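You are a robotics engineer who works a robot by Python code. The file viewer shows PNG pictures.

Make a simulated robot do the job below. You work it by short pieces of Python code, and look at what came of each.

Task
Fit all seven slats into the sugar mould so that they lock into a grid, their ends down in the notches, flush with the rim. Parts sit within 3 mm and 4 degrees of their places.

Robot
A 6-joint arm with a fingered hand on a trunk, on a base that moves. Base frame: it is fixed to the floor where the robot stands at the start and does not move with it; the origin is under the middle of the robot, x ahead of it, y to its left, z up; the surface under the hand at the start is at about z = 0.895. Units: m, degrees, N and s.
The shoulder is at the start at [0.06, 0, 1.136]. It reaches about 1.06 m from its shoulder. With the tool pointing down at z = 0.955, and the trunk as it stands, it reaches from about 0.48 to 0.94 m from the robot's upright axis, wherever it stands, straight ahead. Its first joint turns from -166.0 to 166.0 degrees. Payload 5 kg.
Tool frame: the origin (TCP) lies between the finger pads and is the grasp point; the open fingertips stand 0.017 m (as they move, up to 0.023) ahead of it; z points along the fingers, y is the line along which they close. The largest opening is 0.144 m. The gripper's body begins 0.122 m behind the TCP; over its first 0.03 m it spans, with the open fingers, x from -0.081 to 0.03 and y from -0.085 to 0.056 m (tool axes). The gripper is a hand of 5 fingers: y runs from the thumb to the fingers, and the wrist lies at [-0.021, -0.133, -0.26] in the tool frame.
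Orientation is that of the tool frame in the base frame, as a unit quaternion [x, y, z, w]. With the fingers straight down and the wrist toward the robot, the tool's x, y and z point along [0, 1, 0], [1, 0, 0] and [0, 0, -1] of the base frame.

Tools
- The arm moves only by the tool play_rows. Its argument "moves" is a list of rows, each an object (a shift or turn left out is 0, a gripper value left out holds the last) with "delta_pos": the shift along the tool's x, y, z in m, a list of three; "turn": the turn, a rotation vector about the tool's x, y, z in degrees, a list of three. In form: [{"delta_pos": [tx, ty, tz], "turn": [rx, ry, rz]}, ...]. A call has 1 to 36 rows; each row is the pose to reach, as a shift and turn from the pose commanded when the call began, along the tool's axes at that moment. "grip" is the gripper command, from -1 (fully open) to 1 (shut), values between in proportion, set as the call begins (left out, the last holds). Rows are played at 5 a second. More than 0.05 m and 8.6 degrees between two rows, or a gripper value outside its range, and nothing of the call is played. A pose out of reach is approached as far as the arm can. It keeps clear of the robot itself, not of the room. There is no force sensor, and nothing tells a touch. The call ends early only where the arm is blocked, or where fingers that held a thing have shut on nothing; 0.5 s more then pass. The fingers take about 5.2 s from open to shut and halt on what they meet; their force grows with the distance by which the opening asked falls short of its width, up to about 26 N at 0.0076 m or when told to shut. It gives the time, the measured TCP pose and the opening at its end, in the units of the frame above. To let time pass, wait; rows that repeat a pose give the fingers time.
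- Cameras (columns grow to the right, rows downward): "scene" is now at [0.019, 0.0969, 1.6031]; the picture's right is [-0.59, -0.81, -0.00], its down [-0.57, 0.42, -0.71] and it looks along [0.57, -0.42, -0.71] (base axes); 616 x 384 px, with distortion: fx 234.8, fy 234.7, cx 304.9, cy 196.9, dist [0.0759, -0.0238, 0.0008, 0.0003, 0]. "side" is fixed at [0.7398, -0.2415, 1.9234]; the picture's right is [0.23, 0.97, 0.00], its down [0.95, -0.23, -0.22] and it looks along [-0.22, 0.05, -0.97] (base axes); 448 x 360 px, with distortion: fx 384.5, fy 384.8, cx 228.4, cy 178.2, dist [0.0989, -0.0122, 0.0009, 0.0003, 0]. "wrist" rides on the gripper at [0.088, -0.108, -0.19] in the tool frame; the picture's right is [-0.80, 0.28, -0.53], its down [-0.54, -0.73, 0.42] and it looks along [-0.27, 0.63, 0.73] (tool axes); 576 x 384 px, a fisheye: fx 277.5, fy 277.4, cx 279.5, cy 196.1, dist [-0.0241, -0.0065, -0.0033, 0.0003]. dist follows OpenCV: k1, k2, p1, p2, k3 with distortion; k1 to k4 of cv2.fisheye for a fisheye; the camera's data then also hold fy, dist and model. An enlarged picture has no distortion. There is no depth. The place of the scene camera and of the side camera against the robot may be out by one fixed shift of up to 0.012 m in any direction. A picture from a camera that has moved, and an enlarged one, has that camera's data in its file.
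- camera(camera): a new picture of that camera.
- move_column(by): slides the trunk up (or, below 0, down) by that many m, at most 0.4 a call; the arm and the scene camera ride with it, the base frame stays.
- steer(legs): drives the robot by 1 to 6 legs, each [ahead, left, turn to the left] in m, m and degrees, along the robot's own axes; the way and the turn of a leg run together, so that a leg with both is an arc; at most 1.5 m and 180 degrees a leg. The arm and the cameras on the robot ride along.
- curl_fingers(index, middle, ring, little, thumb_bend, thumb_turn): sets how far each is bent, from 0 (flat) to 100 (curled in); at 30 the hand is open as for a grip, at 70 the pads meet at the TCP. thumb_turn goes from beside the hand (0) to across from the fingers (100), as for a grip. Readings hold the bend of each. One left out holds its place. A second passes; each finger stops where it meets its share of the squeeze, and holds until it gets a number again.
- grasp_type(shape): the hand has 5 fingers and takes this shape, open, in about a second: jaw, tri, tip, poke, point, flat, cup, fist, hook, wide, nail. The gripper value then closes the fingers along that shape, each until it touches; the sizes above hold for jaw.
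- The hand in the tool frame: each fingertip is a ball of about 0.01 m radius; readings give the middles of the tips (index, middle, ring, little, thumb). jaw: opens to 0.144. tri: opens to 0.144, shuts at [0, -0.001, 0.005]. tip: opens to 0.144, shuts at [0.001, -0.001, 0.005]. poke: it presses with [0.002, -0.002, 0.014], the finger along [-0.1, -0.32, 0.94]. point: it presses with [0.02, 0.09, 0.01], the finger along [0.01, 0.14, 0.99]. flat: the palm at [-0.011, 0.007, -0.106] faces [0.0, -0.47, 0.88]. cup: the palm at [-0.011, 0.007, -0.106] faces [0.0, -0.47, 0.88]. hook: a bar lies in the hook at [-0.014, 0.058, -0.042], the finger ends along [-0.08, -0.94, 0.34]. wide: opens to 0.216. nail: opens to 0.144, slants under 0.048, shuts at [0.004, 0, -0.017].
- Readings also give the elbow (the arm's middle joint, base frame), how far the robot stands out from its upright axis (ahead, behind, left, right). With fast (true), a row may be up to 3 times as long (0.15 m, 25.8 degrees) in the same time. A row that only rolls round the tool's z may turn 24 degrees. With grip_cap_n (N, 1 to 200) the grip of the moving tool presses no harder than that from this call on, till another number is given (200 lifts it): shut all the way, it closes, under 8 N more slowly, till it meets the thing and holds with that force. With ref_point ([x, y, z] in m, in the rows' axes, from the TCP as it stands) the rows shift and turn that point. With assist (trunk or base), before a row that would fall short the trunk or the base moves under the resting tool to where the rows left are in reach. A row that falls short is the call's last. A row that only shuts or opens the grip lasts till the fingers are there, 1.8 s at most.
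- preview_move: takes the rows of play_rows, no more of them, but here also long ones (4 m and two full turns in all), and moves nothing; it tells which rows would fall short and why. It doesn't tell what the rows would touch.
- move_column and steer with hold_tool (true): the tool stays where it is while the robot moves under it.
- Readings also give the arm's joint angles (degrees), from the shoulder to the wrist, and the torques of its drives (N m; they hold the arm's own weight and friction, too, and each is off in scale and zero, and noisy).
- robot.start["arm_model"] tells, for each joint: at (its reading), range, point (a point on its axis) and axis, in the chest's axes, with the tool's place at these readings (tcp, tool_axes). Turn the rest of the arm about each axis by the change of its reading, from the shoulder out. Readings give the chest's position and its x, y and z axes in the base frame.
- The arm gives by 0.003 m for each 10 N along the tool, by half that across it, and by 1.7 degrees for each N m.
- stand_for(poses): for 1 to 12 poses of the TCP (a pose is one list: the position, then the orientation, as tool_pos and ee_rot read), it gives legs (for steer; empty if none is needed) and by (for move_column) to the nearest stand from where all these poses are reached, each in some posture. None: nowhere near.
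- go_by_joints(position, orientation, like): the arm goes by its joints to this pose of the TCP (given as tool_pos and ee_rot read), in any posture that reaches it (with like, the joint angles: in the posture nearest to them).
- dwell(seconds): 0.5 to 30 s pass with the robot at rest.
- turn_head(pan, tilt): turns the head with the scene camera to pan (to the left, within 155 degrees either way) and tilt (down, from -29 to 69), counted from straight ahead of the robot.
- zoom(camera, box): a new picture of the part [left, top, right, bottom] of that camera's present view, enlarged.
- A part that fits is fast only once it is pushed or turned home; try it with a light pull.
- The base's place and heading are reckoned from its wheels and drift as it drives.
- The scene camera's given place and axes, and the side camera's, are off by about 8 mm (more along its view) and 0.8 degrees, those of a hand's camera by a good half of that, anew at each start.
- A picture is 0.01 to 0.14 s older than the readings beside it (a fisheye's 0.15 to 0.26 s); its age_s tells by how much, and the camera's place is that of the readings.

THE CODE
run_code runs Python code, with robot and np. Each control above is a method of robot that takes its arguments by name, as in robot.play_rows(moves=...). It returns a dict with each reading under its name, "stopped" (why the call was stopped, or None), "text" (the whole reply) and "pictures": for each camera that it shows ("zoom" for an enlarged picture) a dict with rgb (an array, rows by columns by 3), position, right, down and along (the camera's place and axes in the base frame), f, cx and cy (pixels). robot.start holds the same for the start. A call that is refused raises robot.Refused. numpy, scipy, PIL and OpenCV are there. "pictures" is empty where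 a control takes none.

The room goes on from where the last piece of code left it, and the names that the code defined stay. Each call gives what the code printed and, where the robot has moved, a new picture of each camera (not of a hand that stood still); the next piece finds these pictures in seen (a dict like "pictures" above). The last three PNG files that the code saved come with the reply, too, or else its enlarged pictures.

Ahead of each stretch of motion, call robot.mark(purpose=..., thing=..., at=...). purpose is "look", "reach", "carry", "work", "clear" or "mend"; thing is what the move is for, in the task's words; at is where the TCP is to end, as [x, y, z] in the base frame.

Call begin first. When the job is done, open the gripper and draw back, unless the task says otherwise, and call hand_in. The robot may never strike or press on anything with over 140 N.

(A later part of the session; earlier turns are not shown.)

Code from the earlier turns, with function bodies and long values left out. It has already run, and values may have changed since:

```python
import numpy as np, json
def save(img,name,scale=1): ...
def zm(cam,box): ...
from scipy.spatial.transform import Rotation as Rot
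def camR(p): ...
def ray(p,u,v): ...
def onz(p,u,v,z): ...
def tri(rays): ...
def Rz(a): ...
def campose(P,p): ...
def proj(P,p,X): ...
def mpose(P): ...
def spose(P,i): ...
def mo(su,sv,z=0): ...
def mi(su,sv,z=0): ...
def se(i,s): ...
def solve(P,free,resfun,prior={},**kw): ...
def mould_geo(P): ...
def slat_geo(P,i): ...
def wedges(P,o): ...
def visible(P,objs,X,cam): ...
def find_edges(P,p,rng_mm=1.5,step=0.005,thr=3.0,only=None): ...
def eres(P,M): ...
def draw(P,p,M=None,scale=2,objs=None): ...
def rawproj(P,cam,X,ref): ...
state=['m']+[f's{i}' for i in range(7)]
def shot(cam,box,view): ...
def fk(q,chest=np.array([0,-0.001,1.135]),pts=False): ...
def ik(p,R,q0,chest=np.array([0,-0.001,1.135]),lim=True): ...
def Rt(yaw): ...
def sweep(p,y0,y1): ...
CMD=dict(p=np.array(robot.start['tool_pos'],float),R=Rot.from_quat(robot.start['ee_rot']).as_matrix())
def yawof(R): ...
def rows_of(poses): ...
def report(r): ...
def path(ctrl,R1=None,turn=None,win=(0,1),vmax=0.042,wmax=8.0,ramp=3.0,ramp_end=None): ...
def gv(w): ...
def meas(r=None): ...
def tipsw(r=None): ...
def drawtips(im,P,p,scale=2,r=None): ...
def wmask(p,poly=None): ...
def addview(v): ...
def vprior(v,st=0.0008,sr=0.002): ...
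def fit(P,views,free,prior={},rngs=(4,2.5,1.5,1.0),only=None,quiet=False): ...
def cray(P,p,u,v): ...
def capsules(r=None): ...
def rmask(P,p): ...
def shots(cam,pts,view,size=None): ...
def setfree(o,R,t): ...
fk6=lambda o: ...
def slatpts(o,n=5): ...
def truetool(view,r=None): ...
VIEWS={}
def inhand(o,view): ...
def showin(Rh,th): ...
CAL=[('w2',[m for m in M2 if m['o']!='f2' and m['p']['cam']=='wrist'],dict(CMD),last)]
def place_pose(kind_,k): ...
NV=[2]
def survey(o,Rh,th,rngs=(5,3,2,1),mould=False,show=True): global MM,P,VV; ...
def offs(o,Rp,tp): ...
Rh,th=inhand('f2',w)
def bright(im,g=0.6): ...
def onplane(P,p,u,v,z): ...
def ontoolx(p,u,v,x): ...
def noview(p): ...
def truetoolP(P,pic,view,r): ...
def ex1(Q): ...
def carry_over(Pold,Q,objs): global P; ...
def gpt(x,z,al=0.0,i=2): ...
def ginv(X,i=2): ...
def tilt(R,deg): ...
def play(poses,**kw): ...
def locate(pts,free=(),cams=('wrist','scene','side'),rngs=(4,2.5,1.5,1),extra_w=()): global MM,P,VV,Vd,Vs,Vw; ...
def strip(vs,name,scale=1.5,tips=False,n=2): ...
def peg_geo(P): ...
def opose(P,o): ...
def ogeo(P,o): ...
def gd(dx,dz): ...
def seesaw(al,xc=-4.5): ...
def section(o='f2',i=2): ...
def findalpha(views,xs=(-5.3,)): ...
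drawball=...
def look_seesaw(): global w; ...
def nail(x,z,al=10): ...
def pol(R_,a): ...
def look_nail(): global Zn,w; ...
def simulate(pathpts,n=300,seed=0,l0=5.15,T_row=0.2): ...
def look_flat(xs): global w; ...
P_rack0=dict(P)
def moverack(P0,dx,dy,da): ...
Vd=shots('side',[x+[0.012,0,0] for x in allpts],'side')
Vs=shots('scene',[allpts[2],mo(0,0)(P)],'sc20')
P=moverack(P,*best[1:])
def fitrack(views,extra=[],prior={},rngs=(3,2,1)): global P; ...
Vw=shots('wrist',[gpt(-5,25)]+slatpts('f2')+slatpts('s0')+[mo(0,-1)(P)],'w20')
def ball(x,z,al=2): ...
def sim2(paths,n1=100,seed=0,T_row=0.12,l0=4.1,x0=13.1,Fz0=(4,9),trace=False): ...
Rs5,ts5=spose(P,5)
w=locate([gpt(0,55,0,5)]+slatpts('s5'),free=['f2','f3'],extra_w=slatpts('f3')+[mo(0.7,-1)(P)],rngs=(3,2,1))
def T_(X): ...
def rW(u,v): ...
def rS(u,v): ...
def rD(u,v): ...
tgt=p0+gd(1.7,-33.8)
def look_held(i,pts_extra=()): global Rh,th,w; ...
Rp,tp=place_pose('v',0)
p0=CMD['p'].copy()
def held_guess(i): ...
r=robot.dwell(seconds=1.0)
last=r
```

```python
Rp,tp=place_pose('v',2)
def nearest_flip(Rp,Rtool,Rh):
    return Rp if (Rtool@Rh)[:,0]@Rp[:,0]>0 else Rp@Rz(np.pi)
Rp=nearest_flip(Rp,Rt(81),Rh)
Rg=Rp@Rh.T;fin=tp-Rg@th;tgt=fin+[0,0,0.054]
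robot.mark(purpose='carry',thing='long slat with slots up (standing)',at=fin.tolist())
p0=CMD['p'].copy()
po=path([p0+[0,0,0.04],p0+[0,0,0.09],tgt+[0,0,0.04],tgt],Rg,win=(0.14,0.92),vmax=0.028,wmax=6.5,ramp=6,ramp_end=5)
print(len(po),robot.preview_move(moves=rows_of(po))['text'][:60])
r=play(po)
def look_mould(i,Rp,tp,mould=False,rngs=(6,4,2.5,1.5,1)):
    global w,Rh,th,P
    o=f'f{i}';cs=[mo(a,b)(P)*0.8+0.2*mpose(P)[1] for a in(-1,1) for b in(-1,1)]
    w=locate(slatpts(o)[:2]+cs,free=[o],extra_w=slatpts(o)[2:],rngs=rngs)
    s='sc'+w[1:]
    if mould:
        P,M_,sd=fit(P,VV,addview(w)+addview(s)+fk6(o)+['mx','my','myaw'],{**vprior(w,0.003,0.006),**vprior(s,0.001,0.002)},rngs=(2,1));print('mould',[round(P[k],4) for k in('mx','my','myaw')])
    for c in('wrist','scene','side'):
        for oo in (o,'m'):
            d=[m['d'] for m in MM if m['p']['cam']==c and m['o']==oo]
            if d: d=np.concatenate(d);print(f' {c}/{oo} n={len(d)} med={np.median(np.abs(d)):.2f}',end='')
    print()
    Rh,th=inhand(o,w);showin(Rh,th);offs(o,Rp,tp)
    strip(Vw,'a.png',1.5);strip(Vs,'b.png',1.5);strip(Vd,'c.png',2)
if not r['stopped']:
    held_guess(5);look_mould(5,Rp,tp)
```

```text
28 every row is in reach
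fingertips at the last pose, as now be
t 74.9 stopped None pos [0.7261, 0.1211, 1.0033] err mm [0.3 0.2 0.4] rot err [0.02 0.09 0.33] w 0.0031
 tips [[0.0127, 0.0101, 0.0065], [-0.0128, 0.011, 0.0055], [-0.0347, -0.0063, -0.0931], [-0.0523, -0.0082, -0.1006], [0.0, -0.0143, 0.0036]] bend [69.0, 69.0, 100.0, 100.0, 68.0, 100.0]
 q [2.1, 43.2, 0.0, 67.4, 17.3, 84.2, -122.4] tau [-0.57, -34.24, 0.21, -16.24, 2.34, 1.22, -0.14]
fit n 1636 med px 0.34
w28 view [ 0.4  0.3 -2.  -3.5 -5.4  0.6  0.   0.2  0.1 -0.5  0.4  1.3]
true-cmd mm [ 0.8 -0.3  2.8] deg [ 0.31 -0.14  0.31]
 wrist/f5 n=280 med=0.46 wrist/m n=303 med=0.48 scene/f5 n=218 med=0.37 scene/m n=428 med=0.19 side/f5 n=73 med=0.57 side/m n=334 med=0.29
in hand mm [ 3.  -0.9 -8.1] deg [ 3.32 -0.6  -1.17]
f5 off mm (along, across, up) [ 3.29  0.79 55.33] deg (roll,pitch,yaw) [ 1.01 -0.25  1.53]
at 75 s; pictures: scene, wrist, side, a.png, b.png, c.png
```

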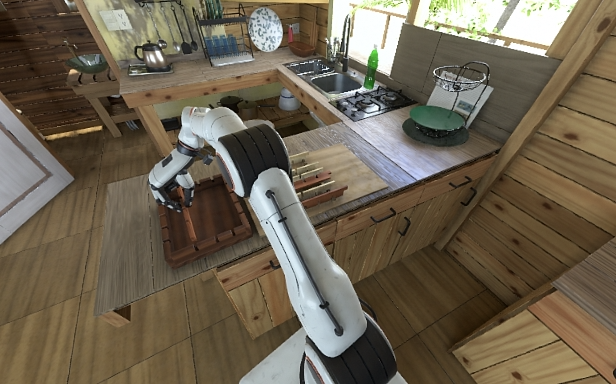

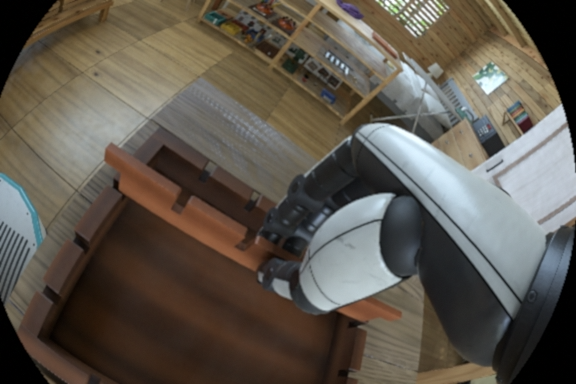

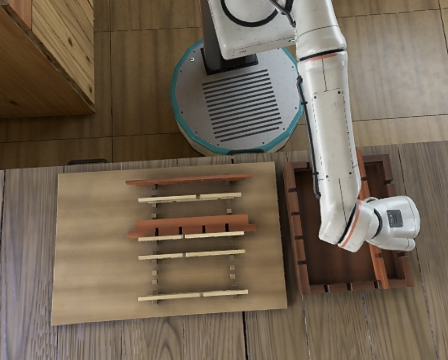

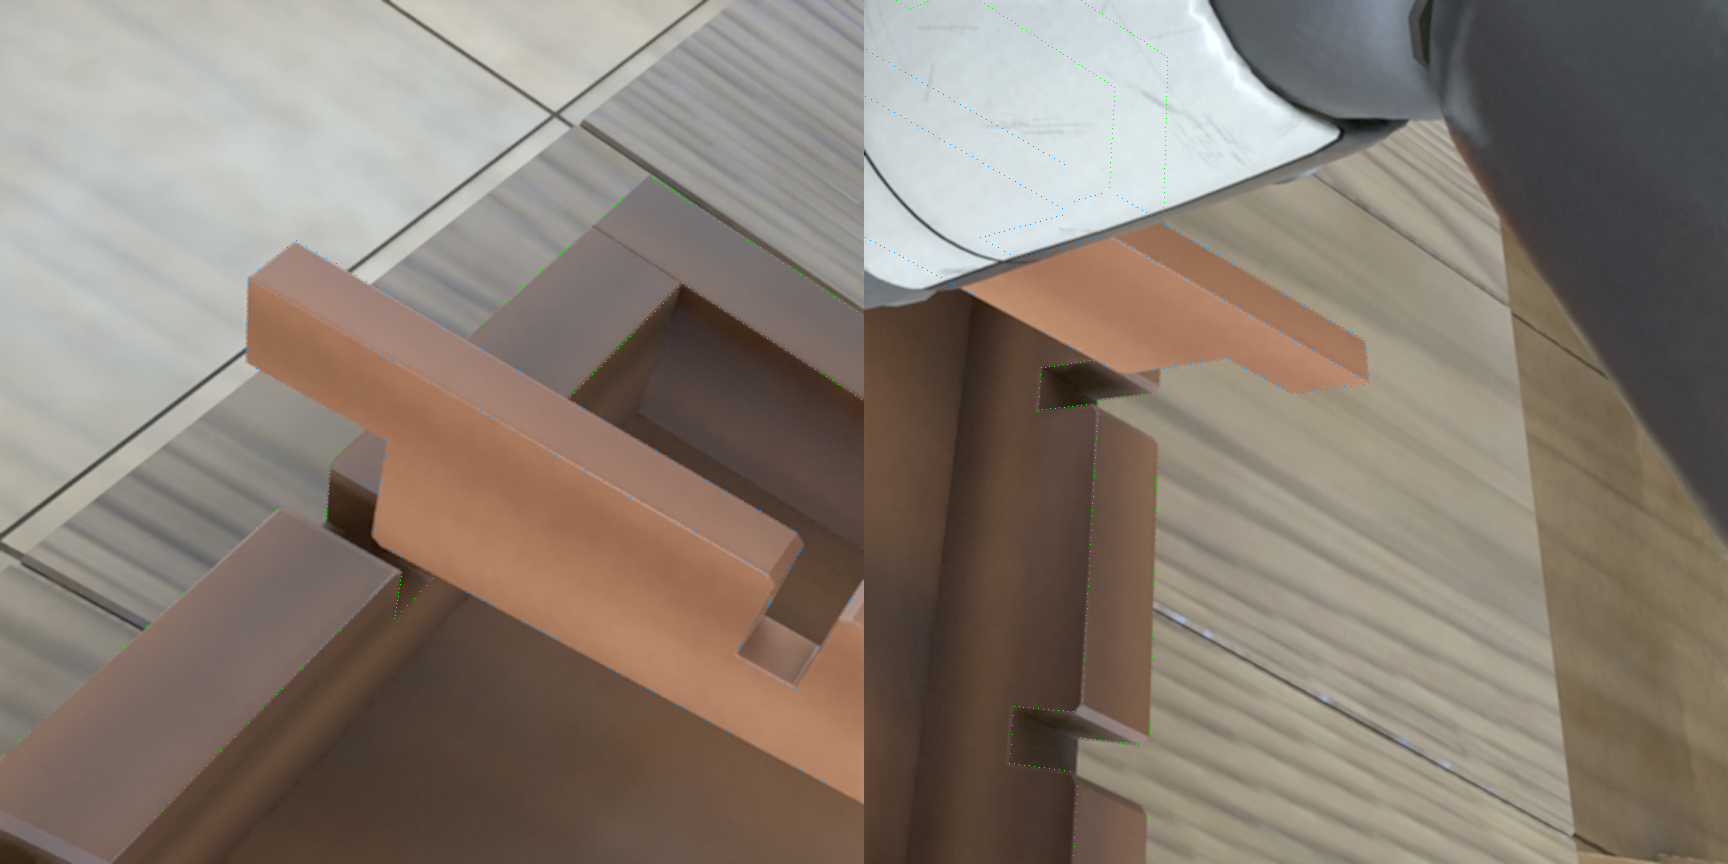

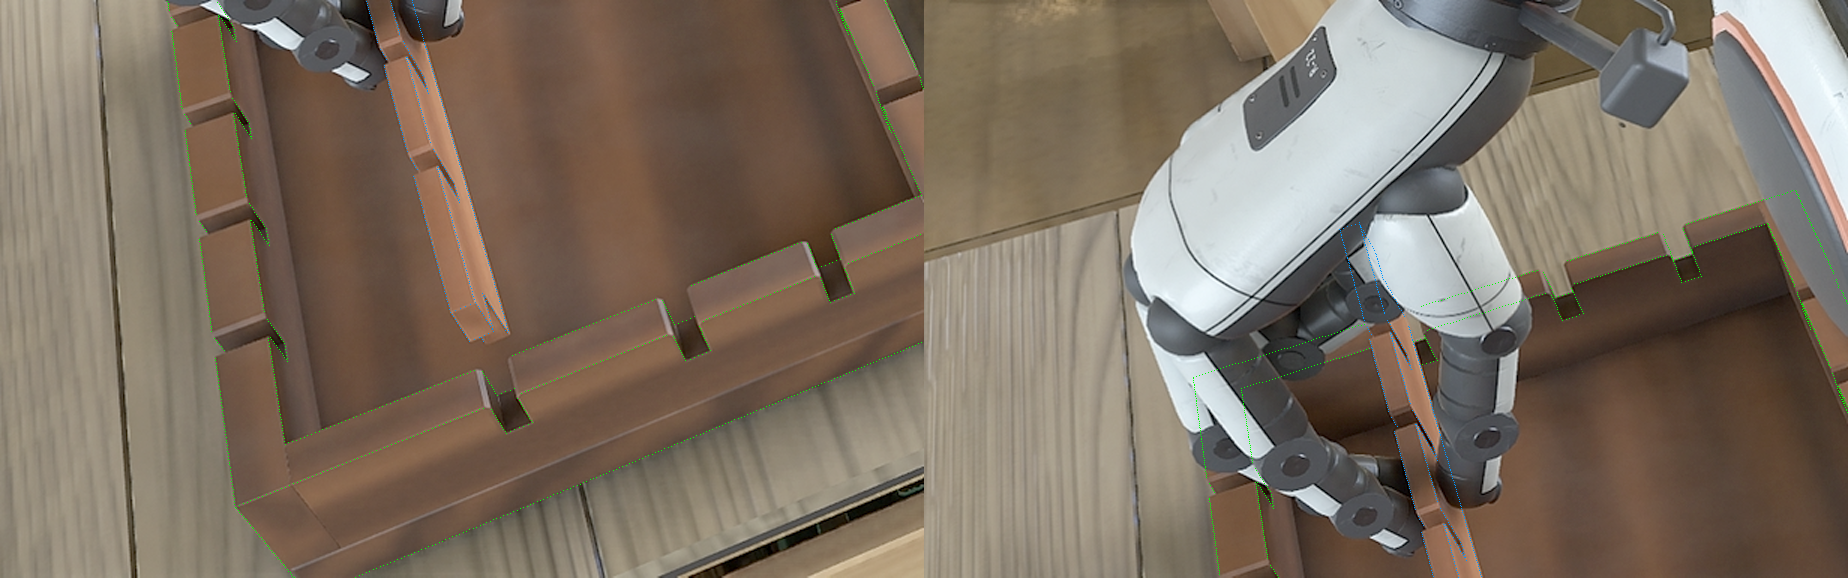

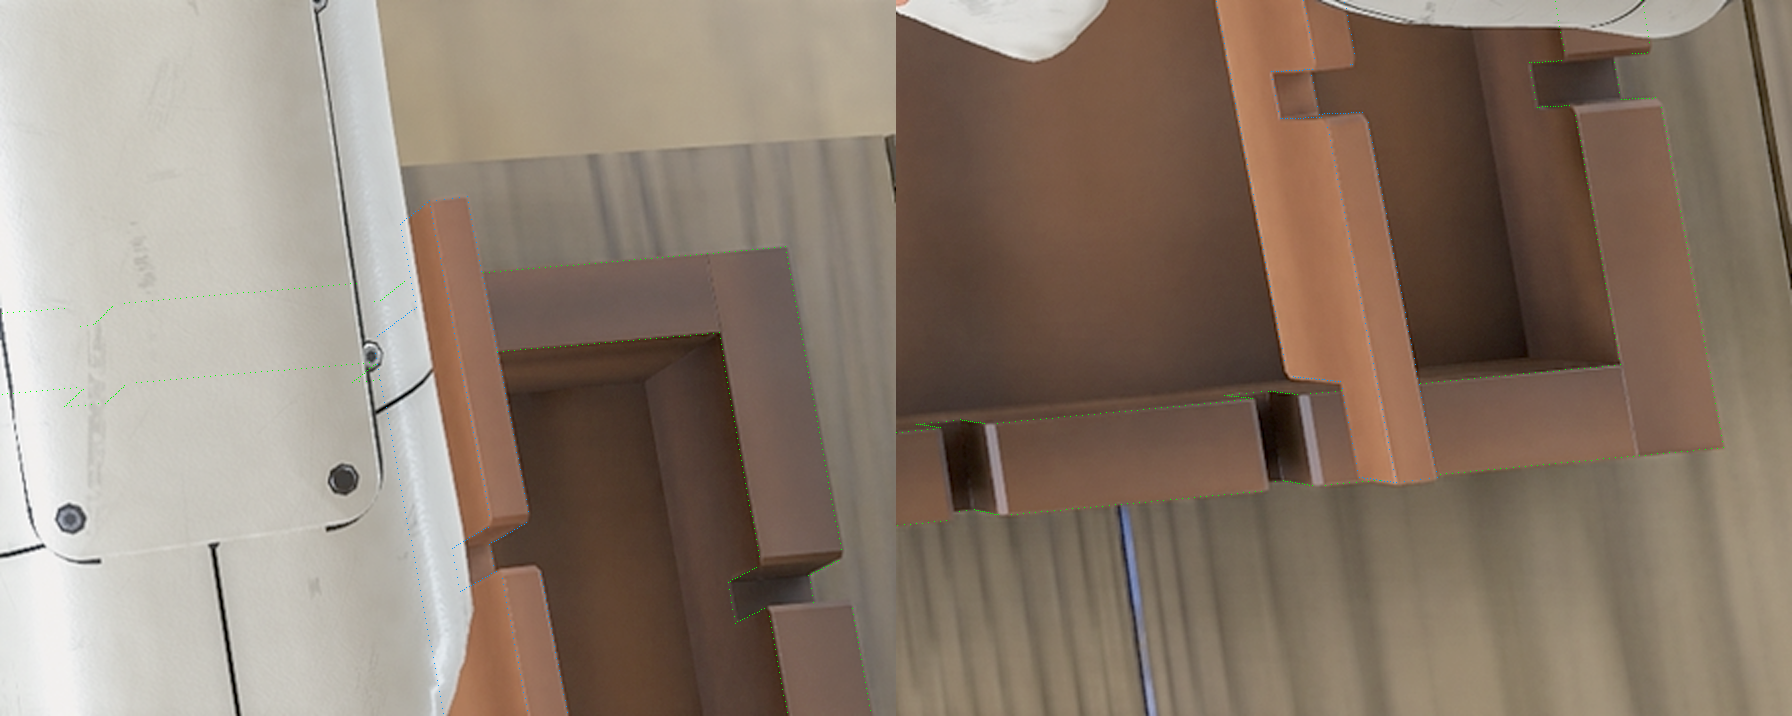

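```python
# fixed hand-eye transform from all views so far
Hs=[]
for v,_,c_,rd in CAL:
    pic=VIEWS[v];Rc,oc=camR(pic),np.array(pic['position']);pm,Rm_=meas(rd);Hs.append((Rc@Rm_,Rc@(pm-oc)))
HEt=np.median([h[1] for h in Hs],0);HER=Rot.from_matrix([h[0] for h in Hs]).mean().as_matrix()
print(HEt,np.std([h[1] for h in Hs],0))
def truetool(view,r=None):
    pic=VIEWS[view];Rc,oc=camR(pic),np.array(pic['position']);pm,Rm_=oc+Rc.T@HEt,Rc.T@HER
    p=dict(pic);p['view']=view;R1,c1=campose(P,p);p['view']=None;R2,c2=campose(P,p);Dr=R1.T@R2
    return c1+Dr@(pm-c2),Dr@Rm_
def corrected(o,Rp,tp,h,roll_gain=1.0):
    """command that takes the held slat from its measured pose to h above its place"""
    R,t=opose(P,o);rv=Rot.from_matrix(Rp.T@R).as_rotvec()
    Rd=Rp@Rot.from_rotvec([rv[0]*(1-roll_gain),0,0]).as_matrix();Dr=Rd@R.T
    return tp+[0,0,h]+Dr@(CMD['p']-t),Dr@CMD['R']
pa_,Ra_=corrected('f5',Rp,tp,0)
po=path([pa_+[0,0,0.051]],Ra_,vmax=0.004,ramp=1,ramp_end=0.5)+[(pa_+[0,0,h/1000],Ra_) for h in(48,45,42,37,31,26,23,22)]
r=play(po)
held_guess(5);look_mould(5,Rp,tp,mould=True)
```

```text
[-0.0009  0.0483  0.2303] [0.0011 0.0011 0.0008]
t 77.3 stopped None pos [0.7284, 0.1206, 0.9694] err mm [-0.9 -0.7 -0.2] rot err [0.07 0.21 0.12] w 0.0031
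 tips [[0.0127, 0.0101, 0.0065], [-0.0128, 0.011, 0.0055], [-0.0347, -0.0063, -0.0931], [-0.0523, -0.0082, -0.1006], [0.0, -0.0143, 0.0036]] bend [69.0, 69.0, 100.0, 100.0, 68.0, 100.0]
 q [2.4, 44.8, 0.0, 69.8, 21.2, 79.6, -123.1] tau [-0.41, -35.42, -0.72, -16.56, 2.23, 1.35, -0.15]
fit n 1703 med px 0.29
w29 view [ 0.   0.7 -2.3  0.3 -1.4  2.5  0.5 -0.2  0.2 -0.1  0.7  0.5]
true-cmd mm [-2.  -0.9  2.7] deg [-0.01  0.06  0.12]
fit n 1702 med px 0.29
mould [np.float64(0.7204), np.float64(0.0767), np.float64(-0.1511)]
 wrist/f5 n=230 med=0.41 wrist/m n=247 med=0.47 scene/f5 n=243 med=0.18 scene/m n=387 med=0.20 side/f5 n=152 med=0.42 side/m n=444 med=0.28
in hand mm [-0.3 -0.9 -9.3] deg [ 3.16 -0.69 -1.21]
f5 off mm (along, across, up) [-0.63  1.09 22.99] deg (roll,pitch,yaw) [ 0.18 -0.06 -0.19]
at 77 s; pictures: scene, wrist, side, a.png, b.png, c.png
```

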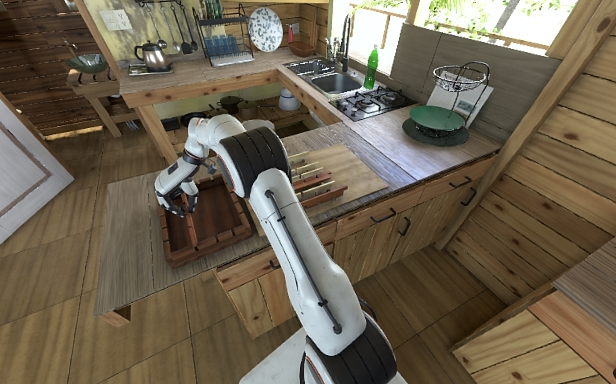

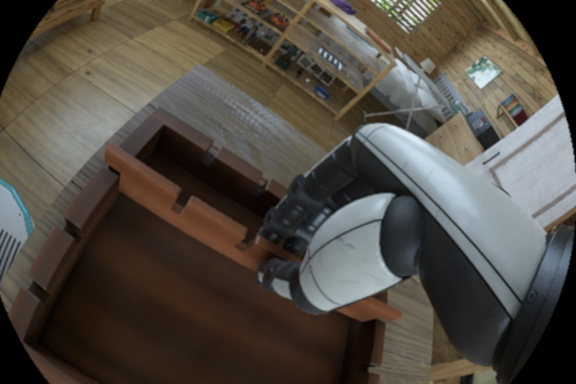

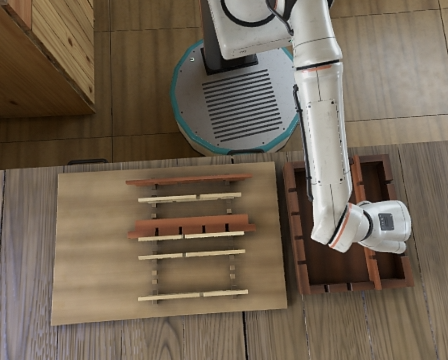

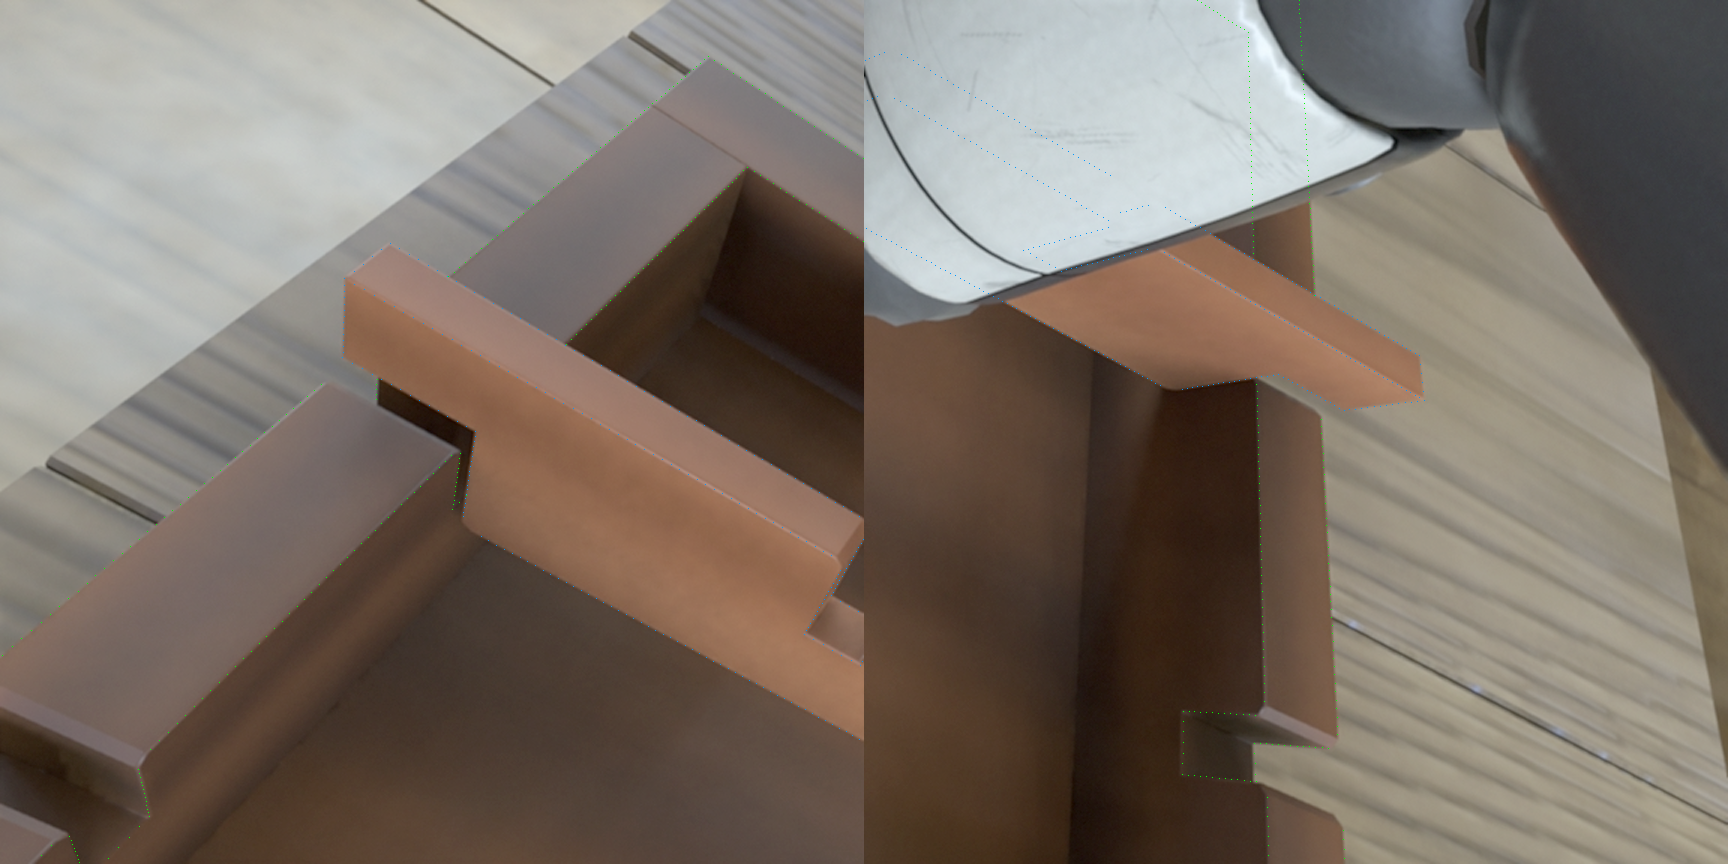

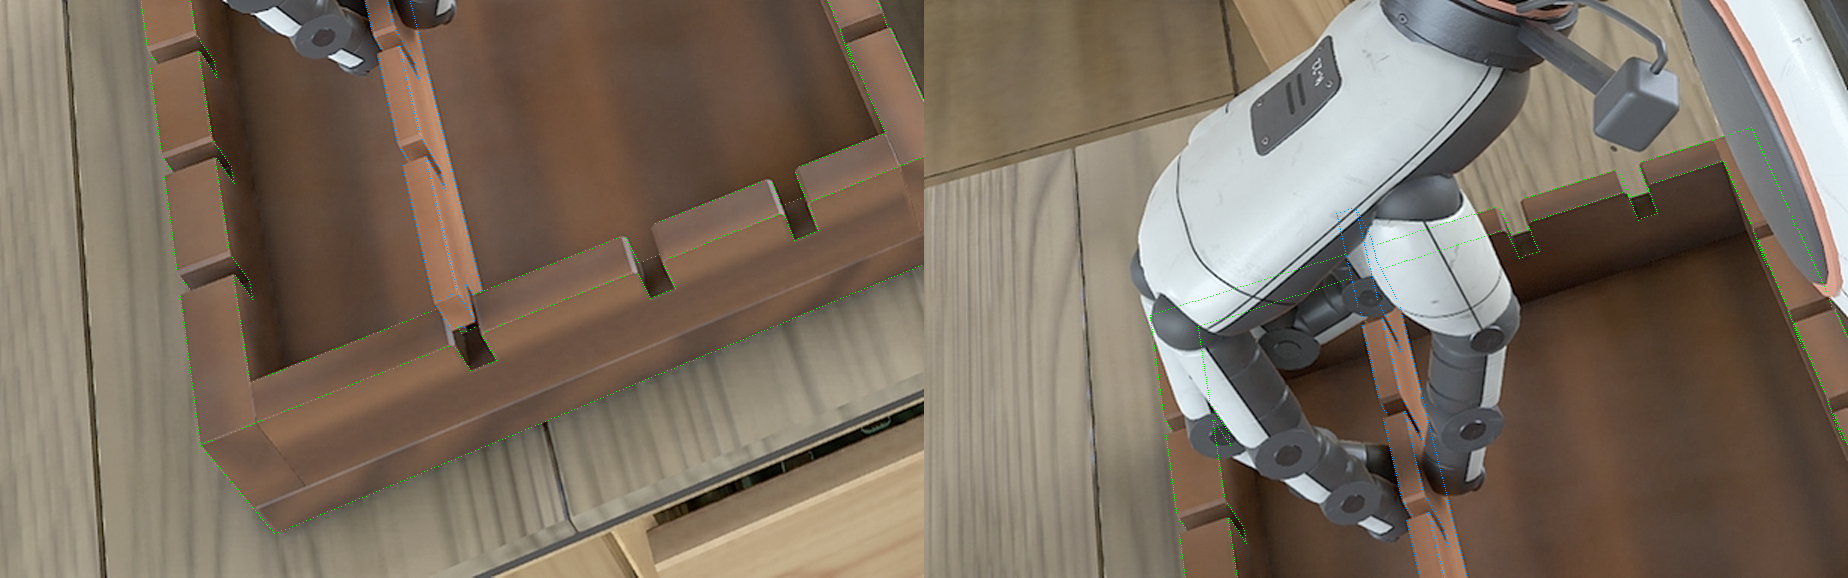

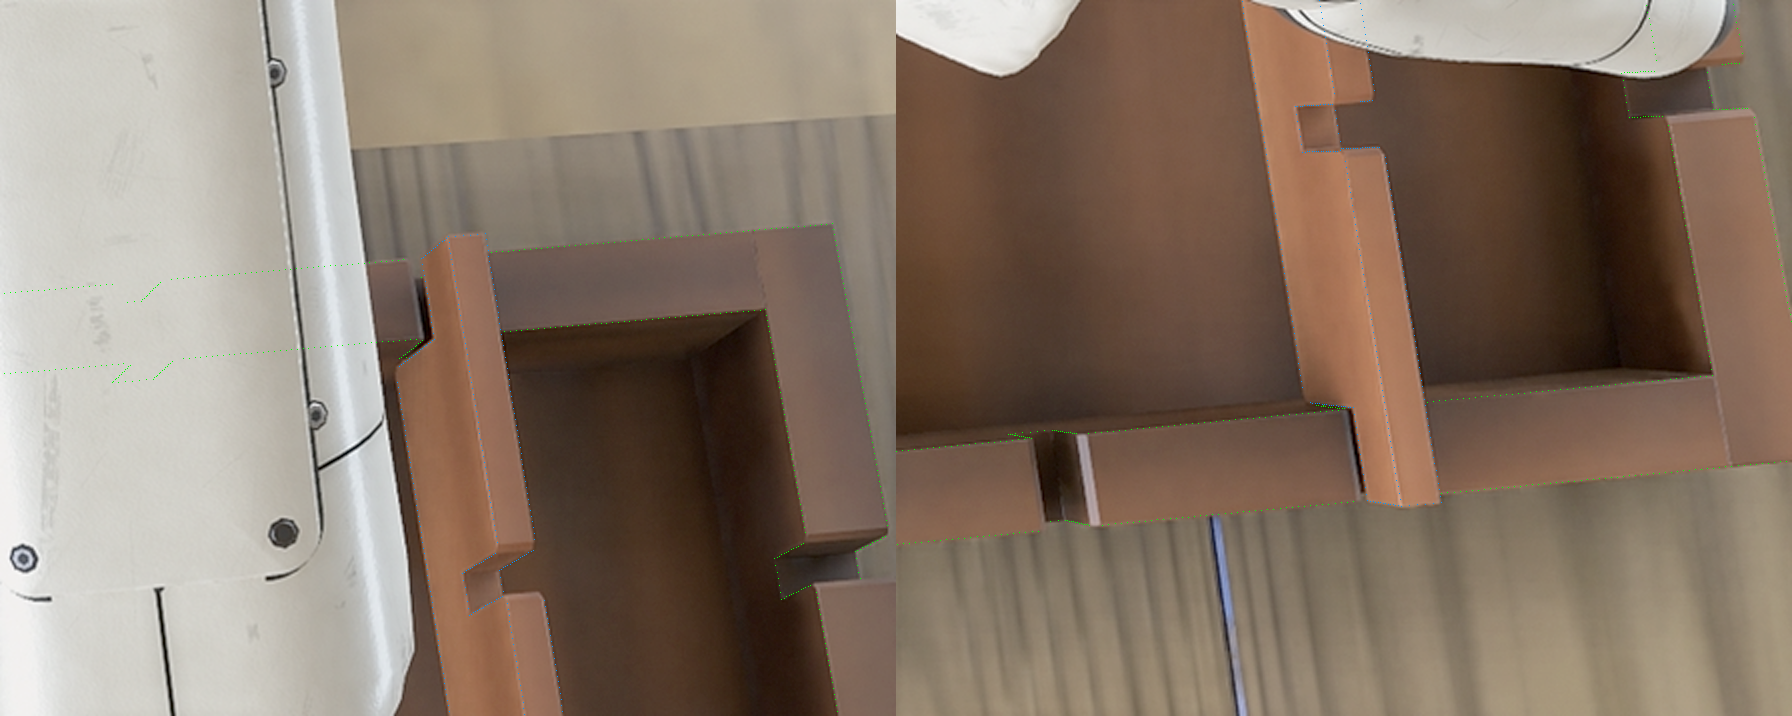

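```python
Rp,tp=place_pose('v',2);Rp=nearest_flip(Rp,CMD['R'],Rh)
pa_,Ra_=corrected('f5',Rp,tp,0)
r=play([(pa_+[0,0,h/1000],Ra_) for h in(21.5,19.5,17,14,10,6,2.5,0.5,-0.3)])
held_guess(5);look_mould(5,Rp,tp,mould=True)
```

```text
t 79.2 stopped None pos [0.7285, 0.1236, 0.948] err mm [-0.4  1.1  1.7] rot err [-0.12  0.19 -0.15] w 0.0031
 tips [[0.0117, 0.0105, 0.0058], [-0.0128, 0.011, 0.0055], [-0.0347, -0.0063, -0.0931], [-0.0523, -0.0082, -0.1006], [0.0, -0.0143, 0.0036]] bend [69.0, 70.0, 100.0, 100.0, 68.0, 100.0]
 q [2.3, 46.2, 0.0, 70.6, 22.8, 77.3, -124.0] tau [-0.54, -32.71, -0.64, -15.31, 1.85, 1.24, -0.28]
fit n 1430 med px 0.29
w30 view [-0.8 -0.4 -1.7  3.   1.1  0.5 -0.2  0.  -0.3  0.  -0.1 -0.2]
true-cmd mm [-1.8 -0.4  2.9] deg [-0.33  0.09 -0.14]
fit n 1429 med px 0.28
mould [np.float64(0.7204), np.float64(0.0767), np.float64(-0.1507)]
 wrist/f5 n=164 med=0.35 wrist/m n=157 med=0.49 scene/f5 n=171 med=0.24 scene/m n=373 med=0.23 side/f5 n=111 med=0.26 side/m n=454 med=0.30
in hand mm [-0.4 -1.2 -9.8] deg [ 2.6  -0.68 -1.35]
f5 off mm (along, across, up) [-0.22 -0.29  0.38] deg (roll,pitch,yaw) [-0.23 -0.01 -0.06]
at 79 s; pictures: scene, wrist, side, a.png, b.png, c.png
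```

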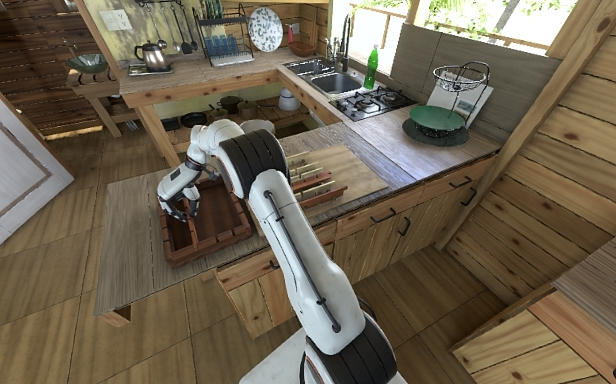

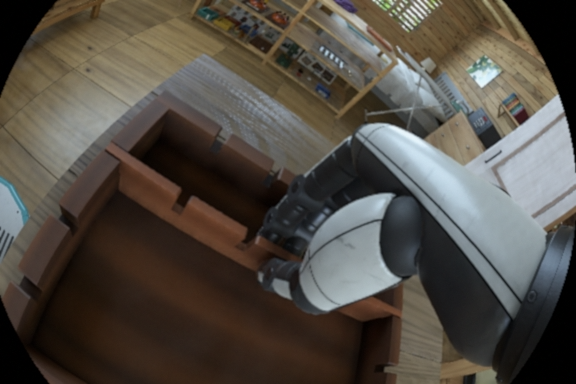

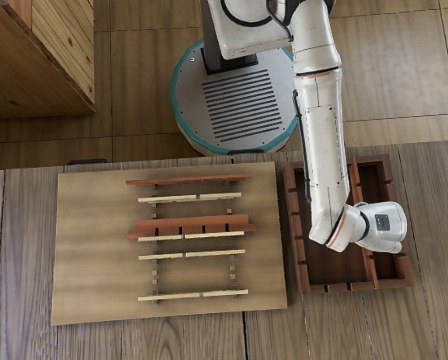

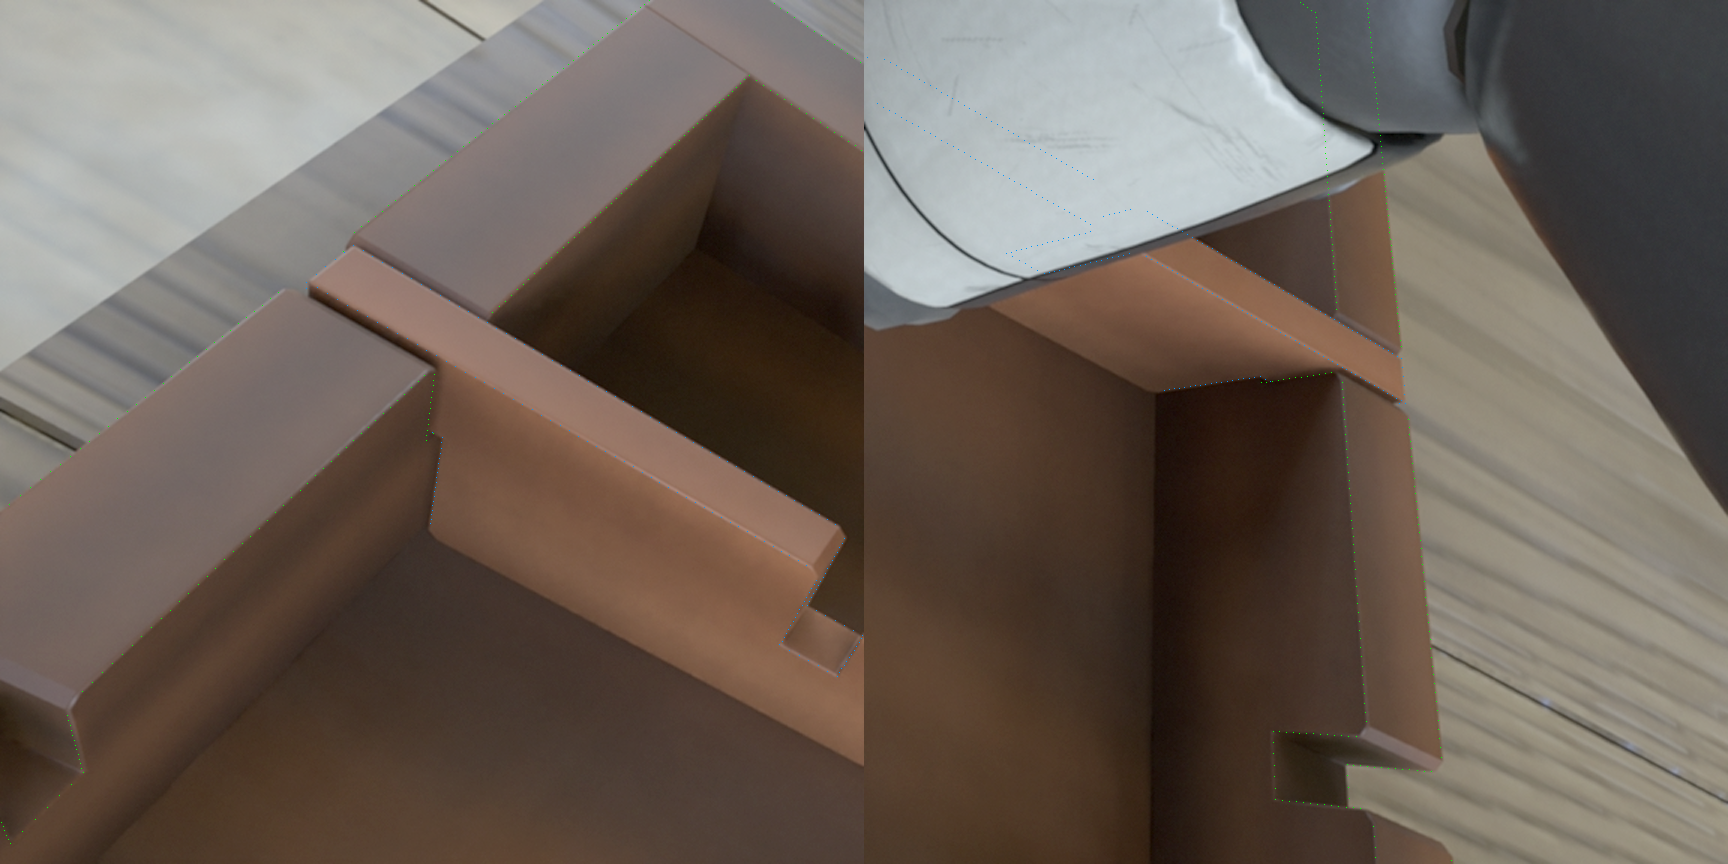

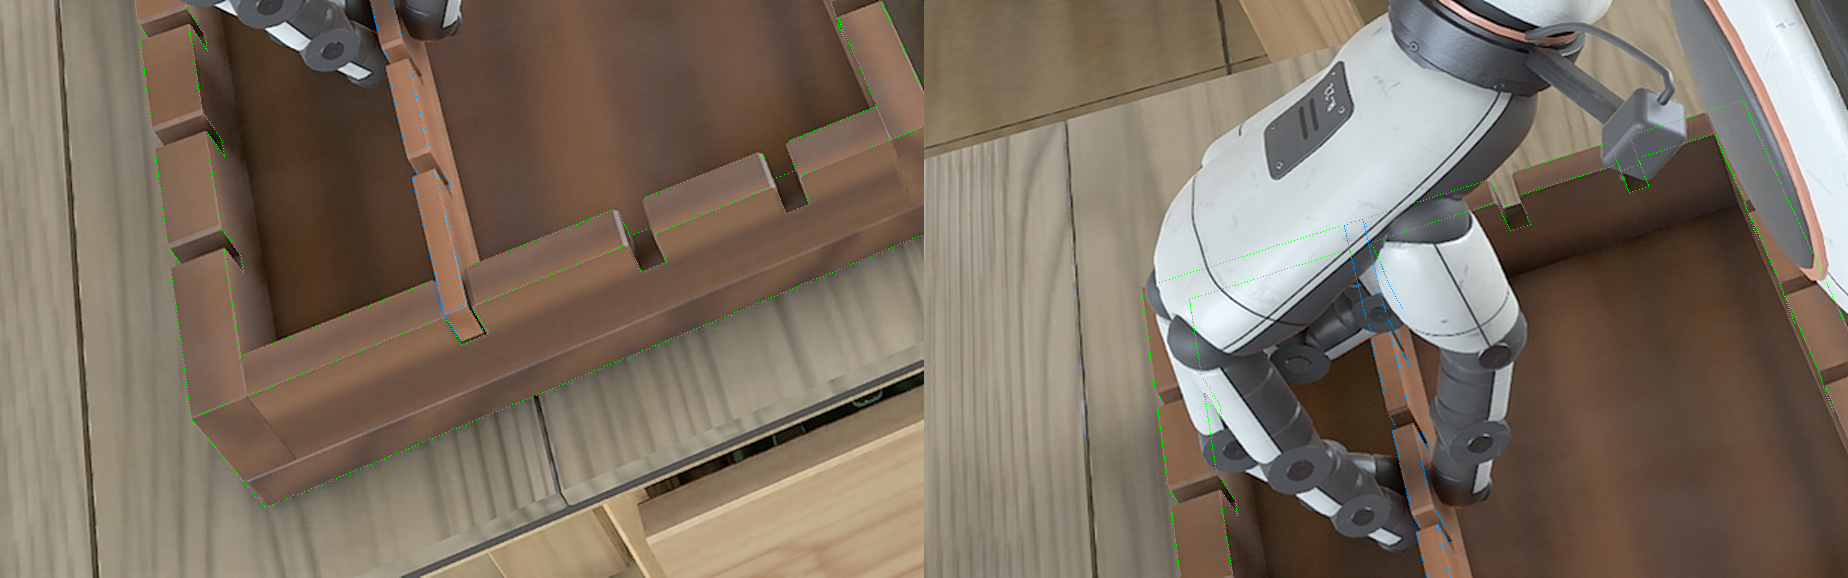

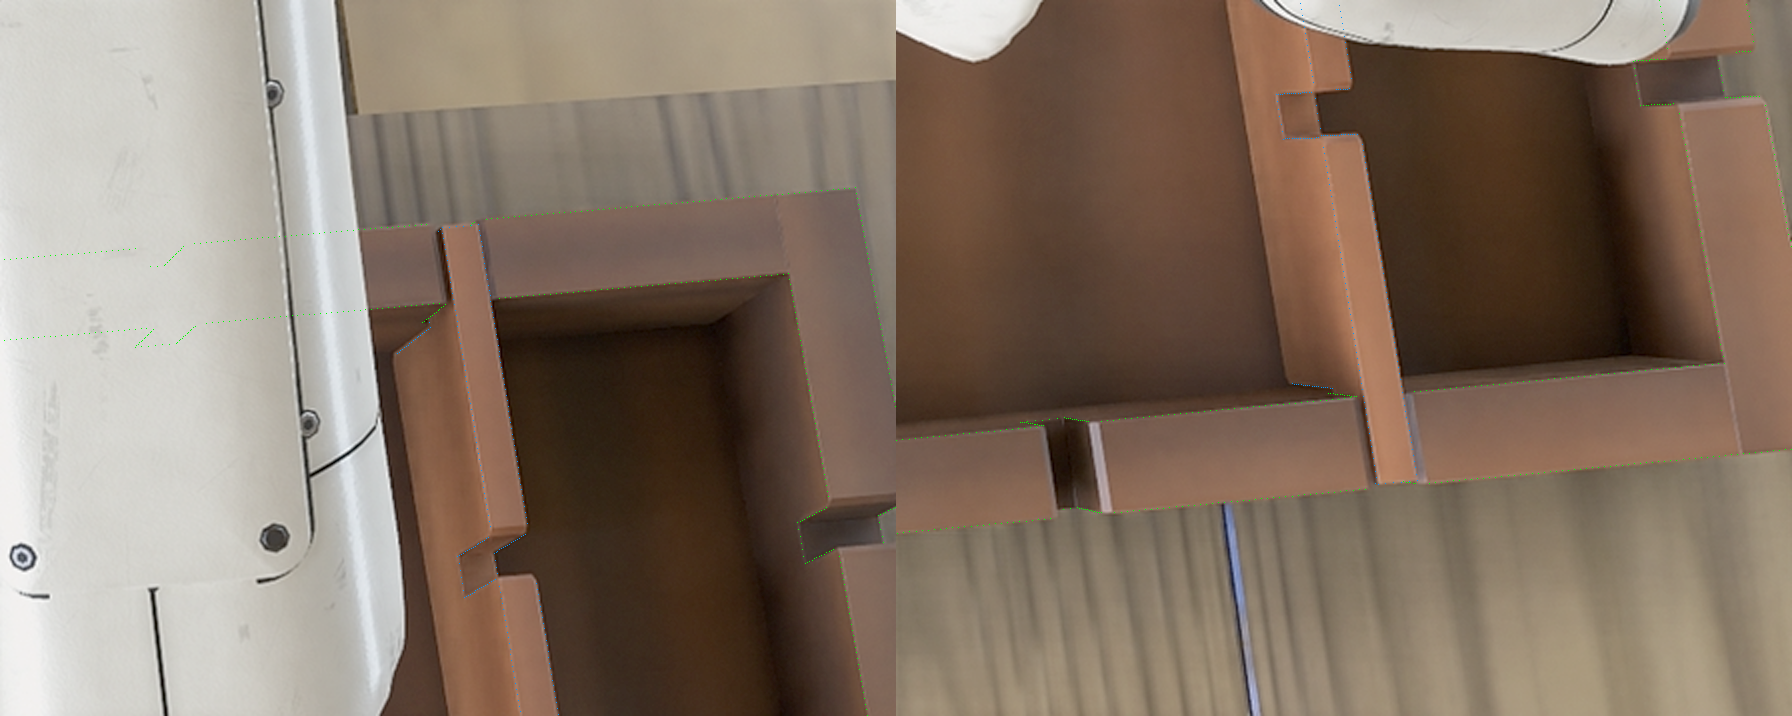

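```python
def rack_survey(free=()):
    NV[0]+=1;s=f'sc{NV[0]}';addview(s)
    pts=[x for i in(1,3,5) for x in slatpts(f's{i}')[:2]]
    vd=shots('side',pts,'side');vs=shots('scene',[pts[2],pts[3],mo(-0.5,0)(P)],s)
    fitrack(vd+vs,[k for o in free for k in fk6(o)]+addview(s),{**vprior(s,0.0005,0.001),**{k:(P[k],0.001 if k[-1]=='z' else 0.003) for o in free for k in(o+'z',o+'p')}})
    print('rack',[round(1000*(P[k]-P_rack0[k]),1) for k in('s3x','s3y','s3a')])
    for o in free: offs(o,*spose(P,int(o[1])))
    return vd,vs
vd,vs=rack_survey(['f2','f3']);Rs,ts=spose(P,2);section()
strip(vd[2:],'a.png',2);strip(vs,'b.png',1.5)
```

```text
m 225 0.27 | s0 318 0.17 | s1 256 0.15 | f2 443 0.26 | f3 231 0.21 | s4 361 0.18 | f5 82 0.22 | s6 144 0.58 | p 403 0.66 | 
rack [np.float64(12.4), np.float64(-2.5), np.float64(-10.2)]
f2 off mm (along, across, up) [  0.03 -45.41 -25.92] deg (roll,pitch,yaw) [90.14 -0.02 -0.  ]
f3 off mm (along, across, up) [-0.33 -3.27  0.05] deg (roll,pitch,yaw) [ 3.5  -0.02  0.02]
-0.098 [[1.7, 21.8], [1.7, 13.8], [45.4, 13.7], [45.4, 21.7]]
0.098 [[1.8, 21.9], [1.8, 13.9], [45.4, 13.8], [45.4, 21.8]]
at 79 s; pictures: a.png, b.png
```

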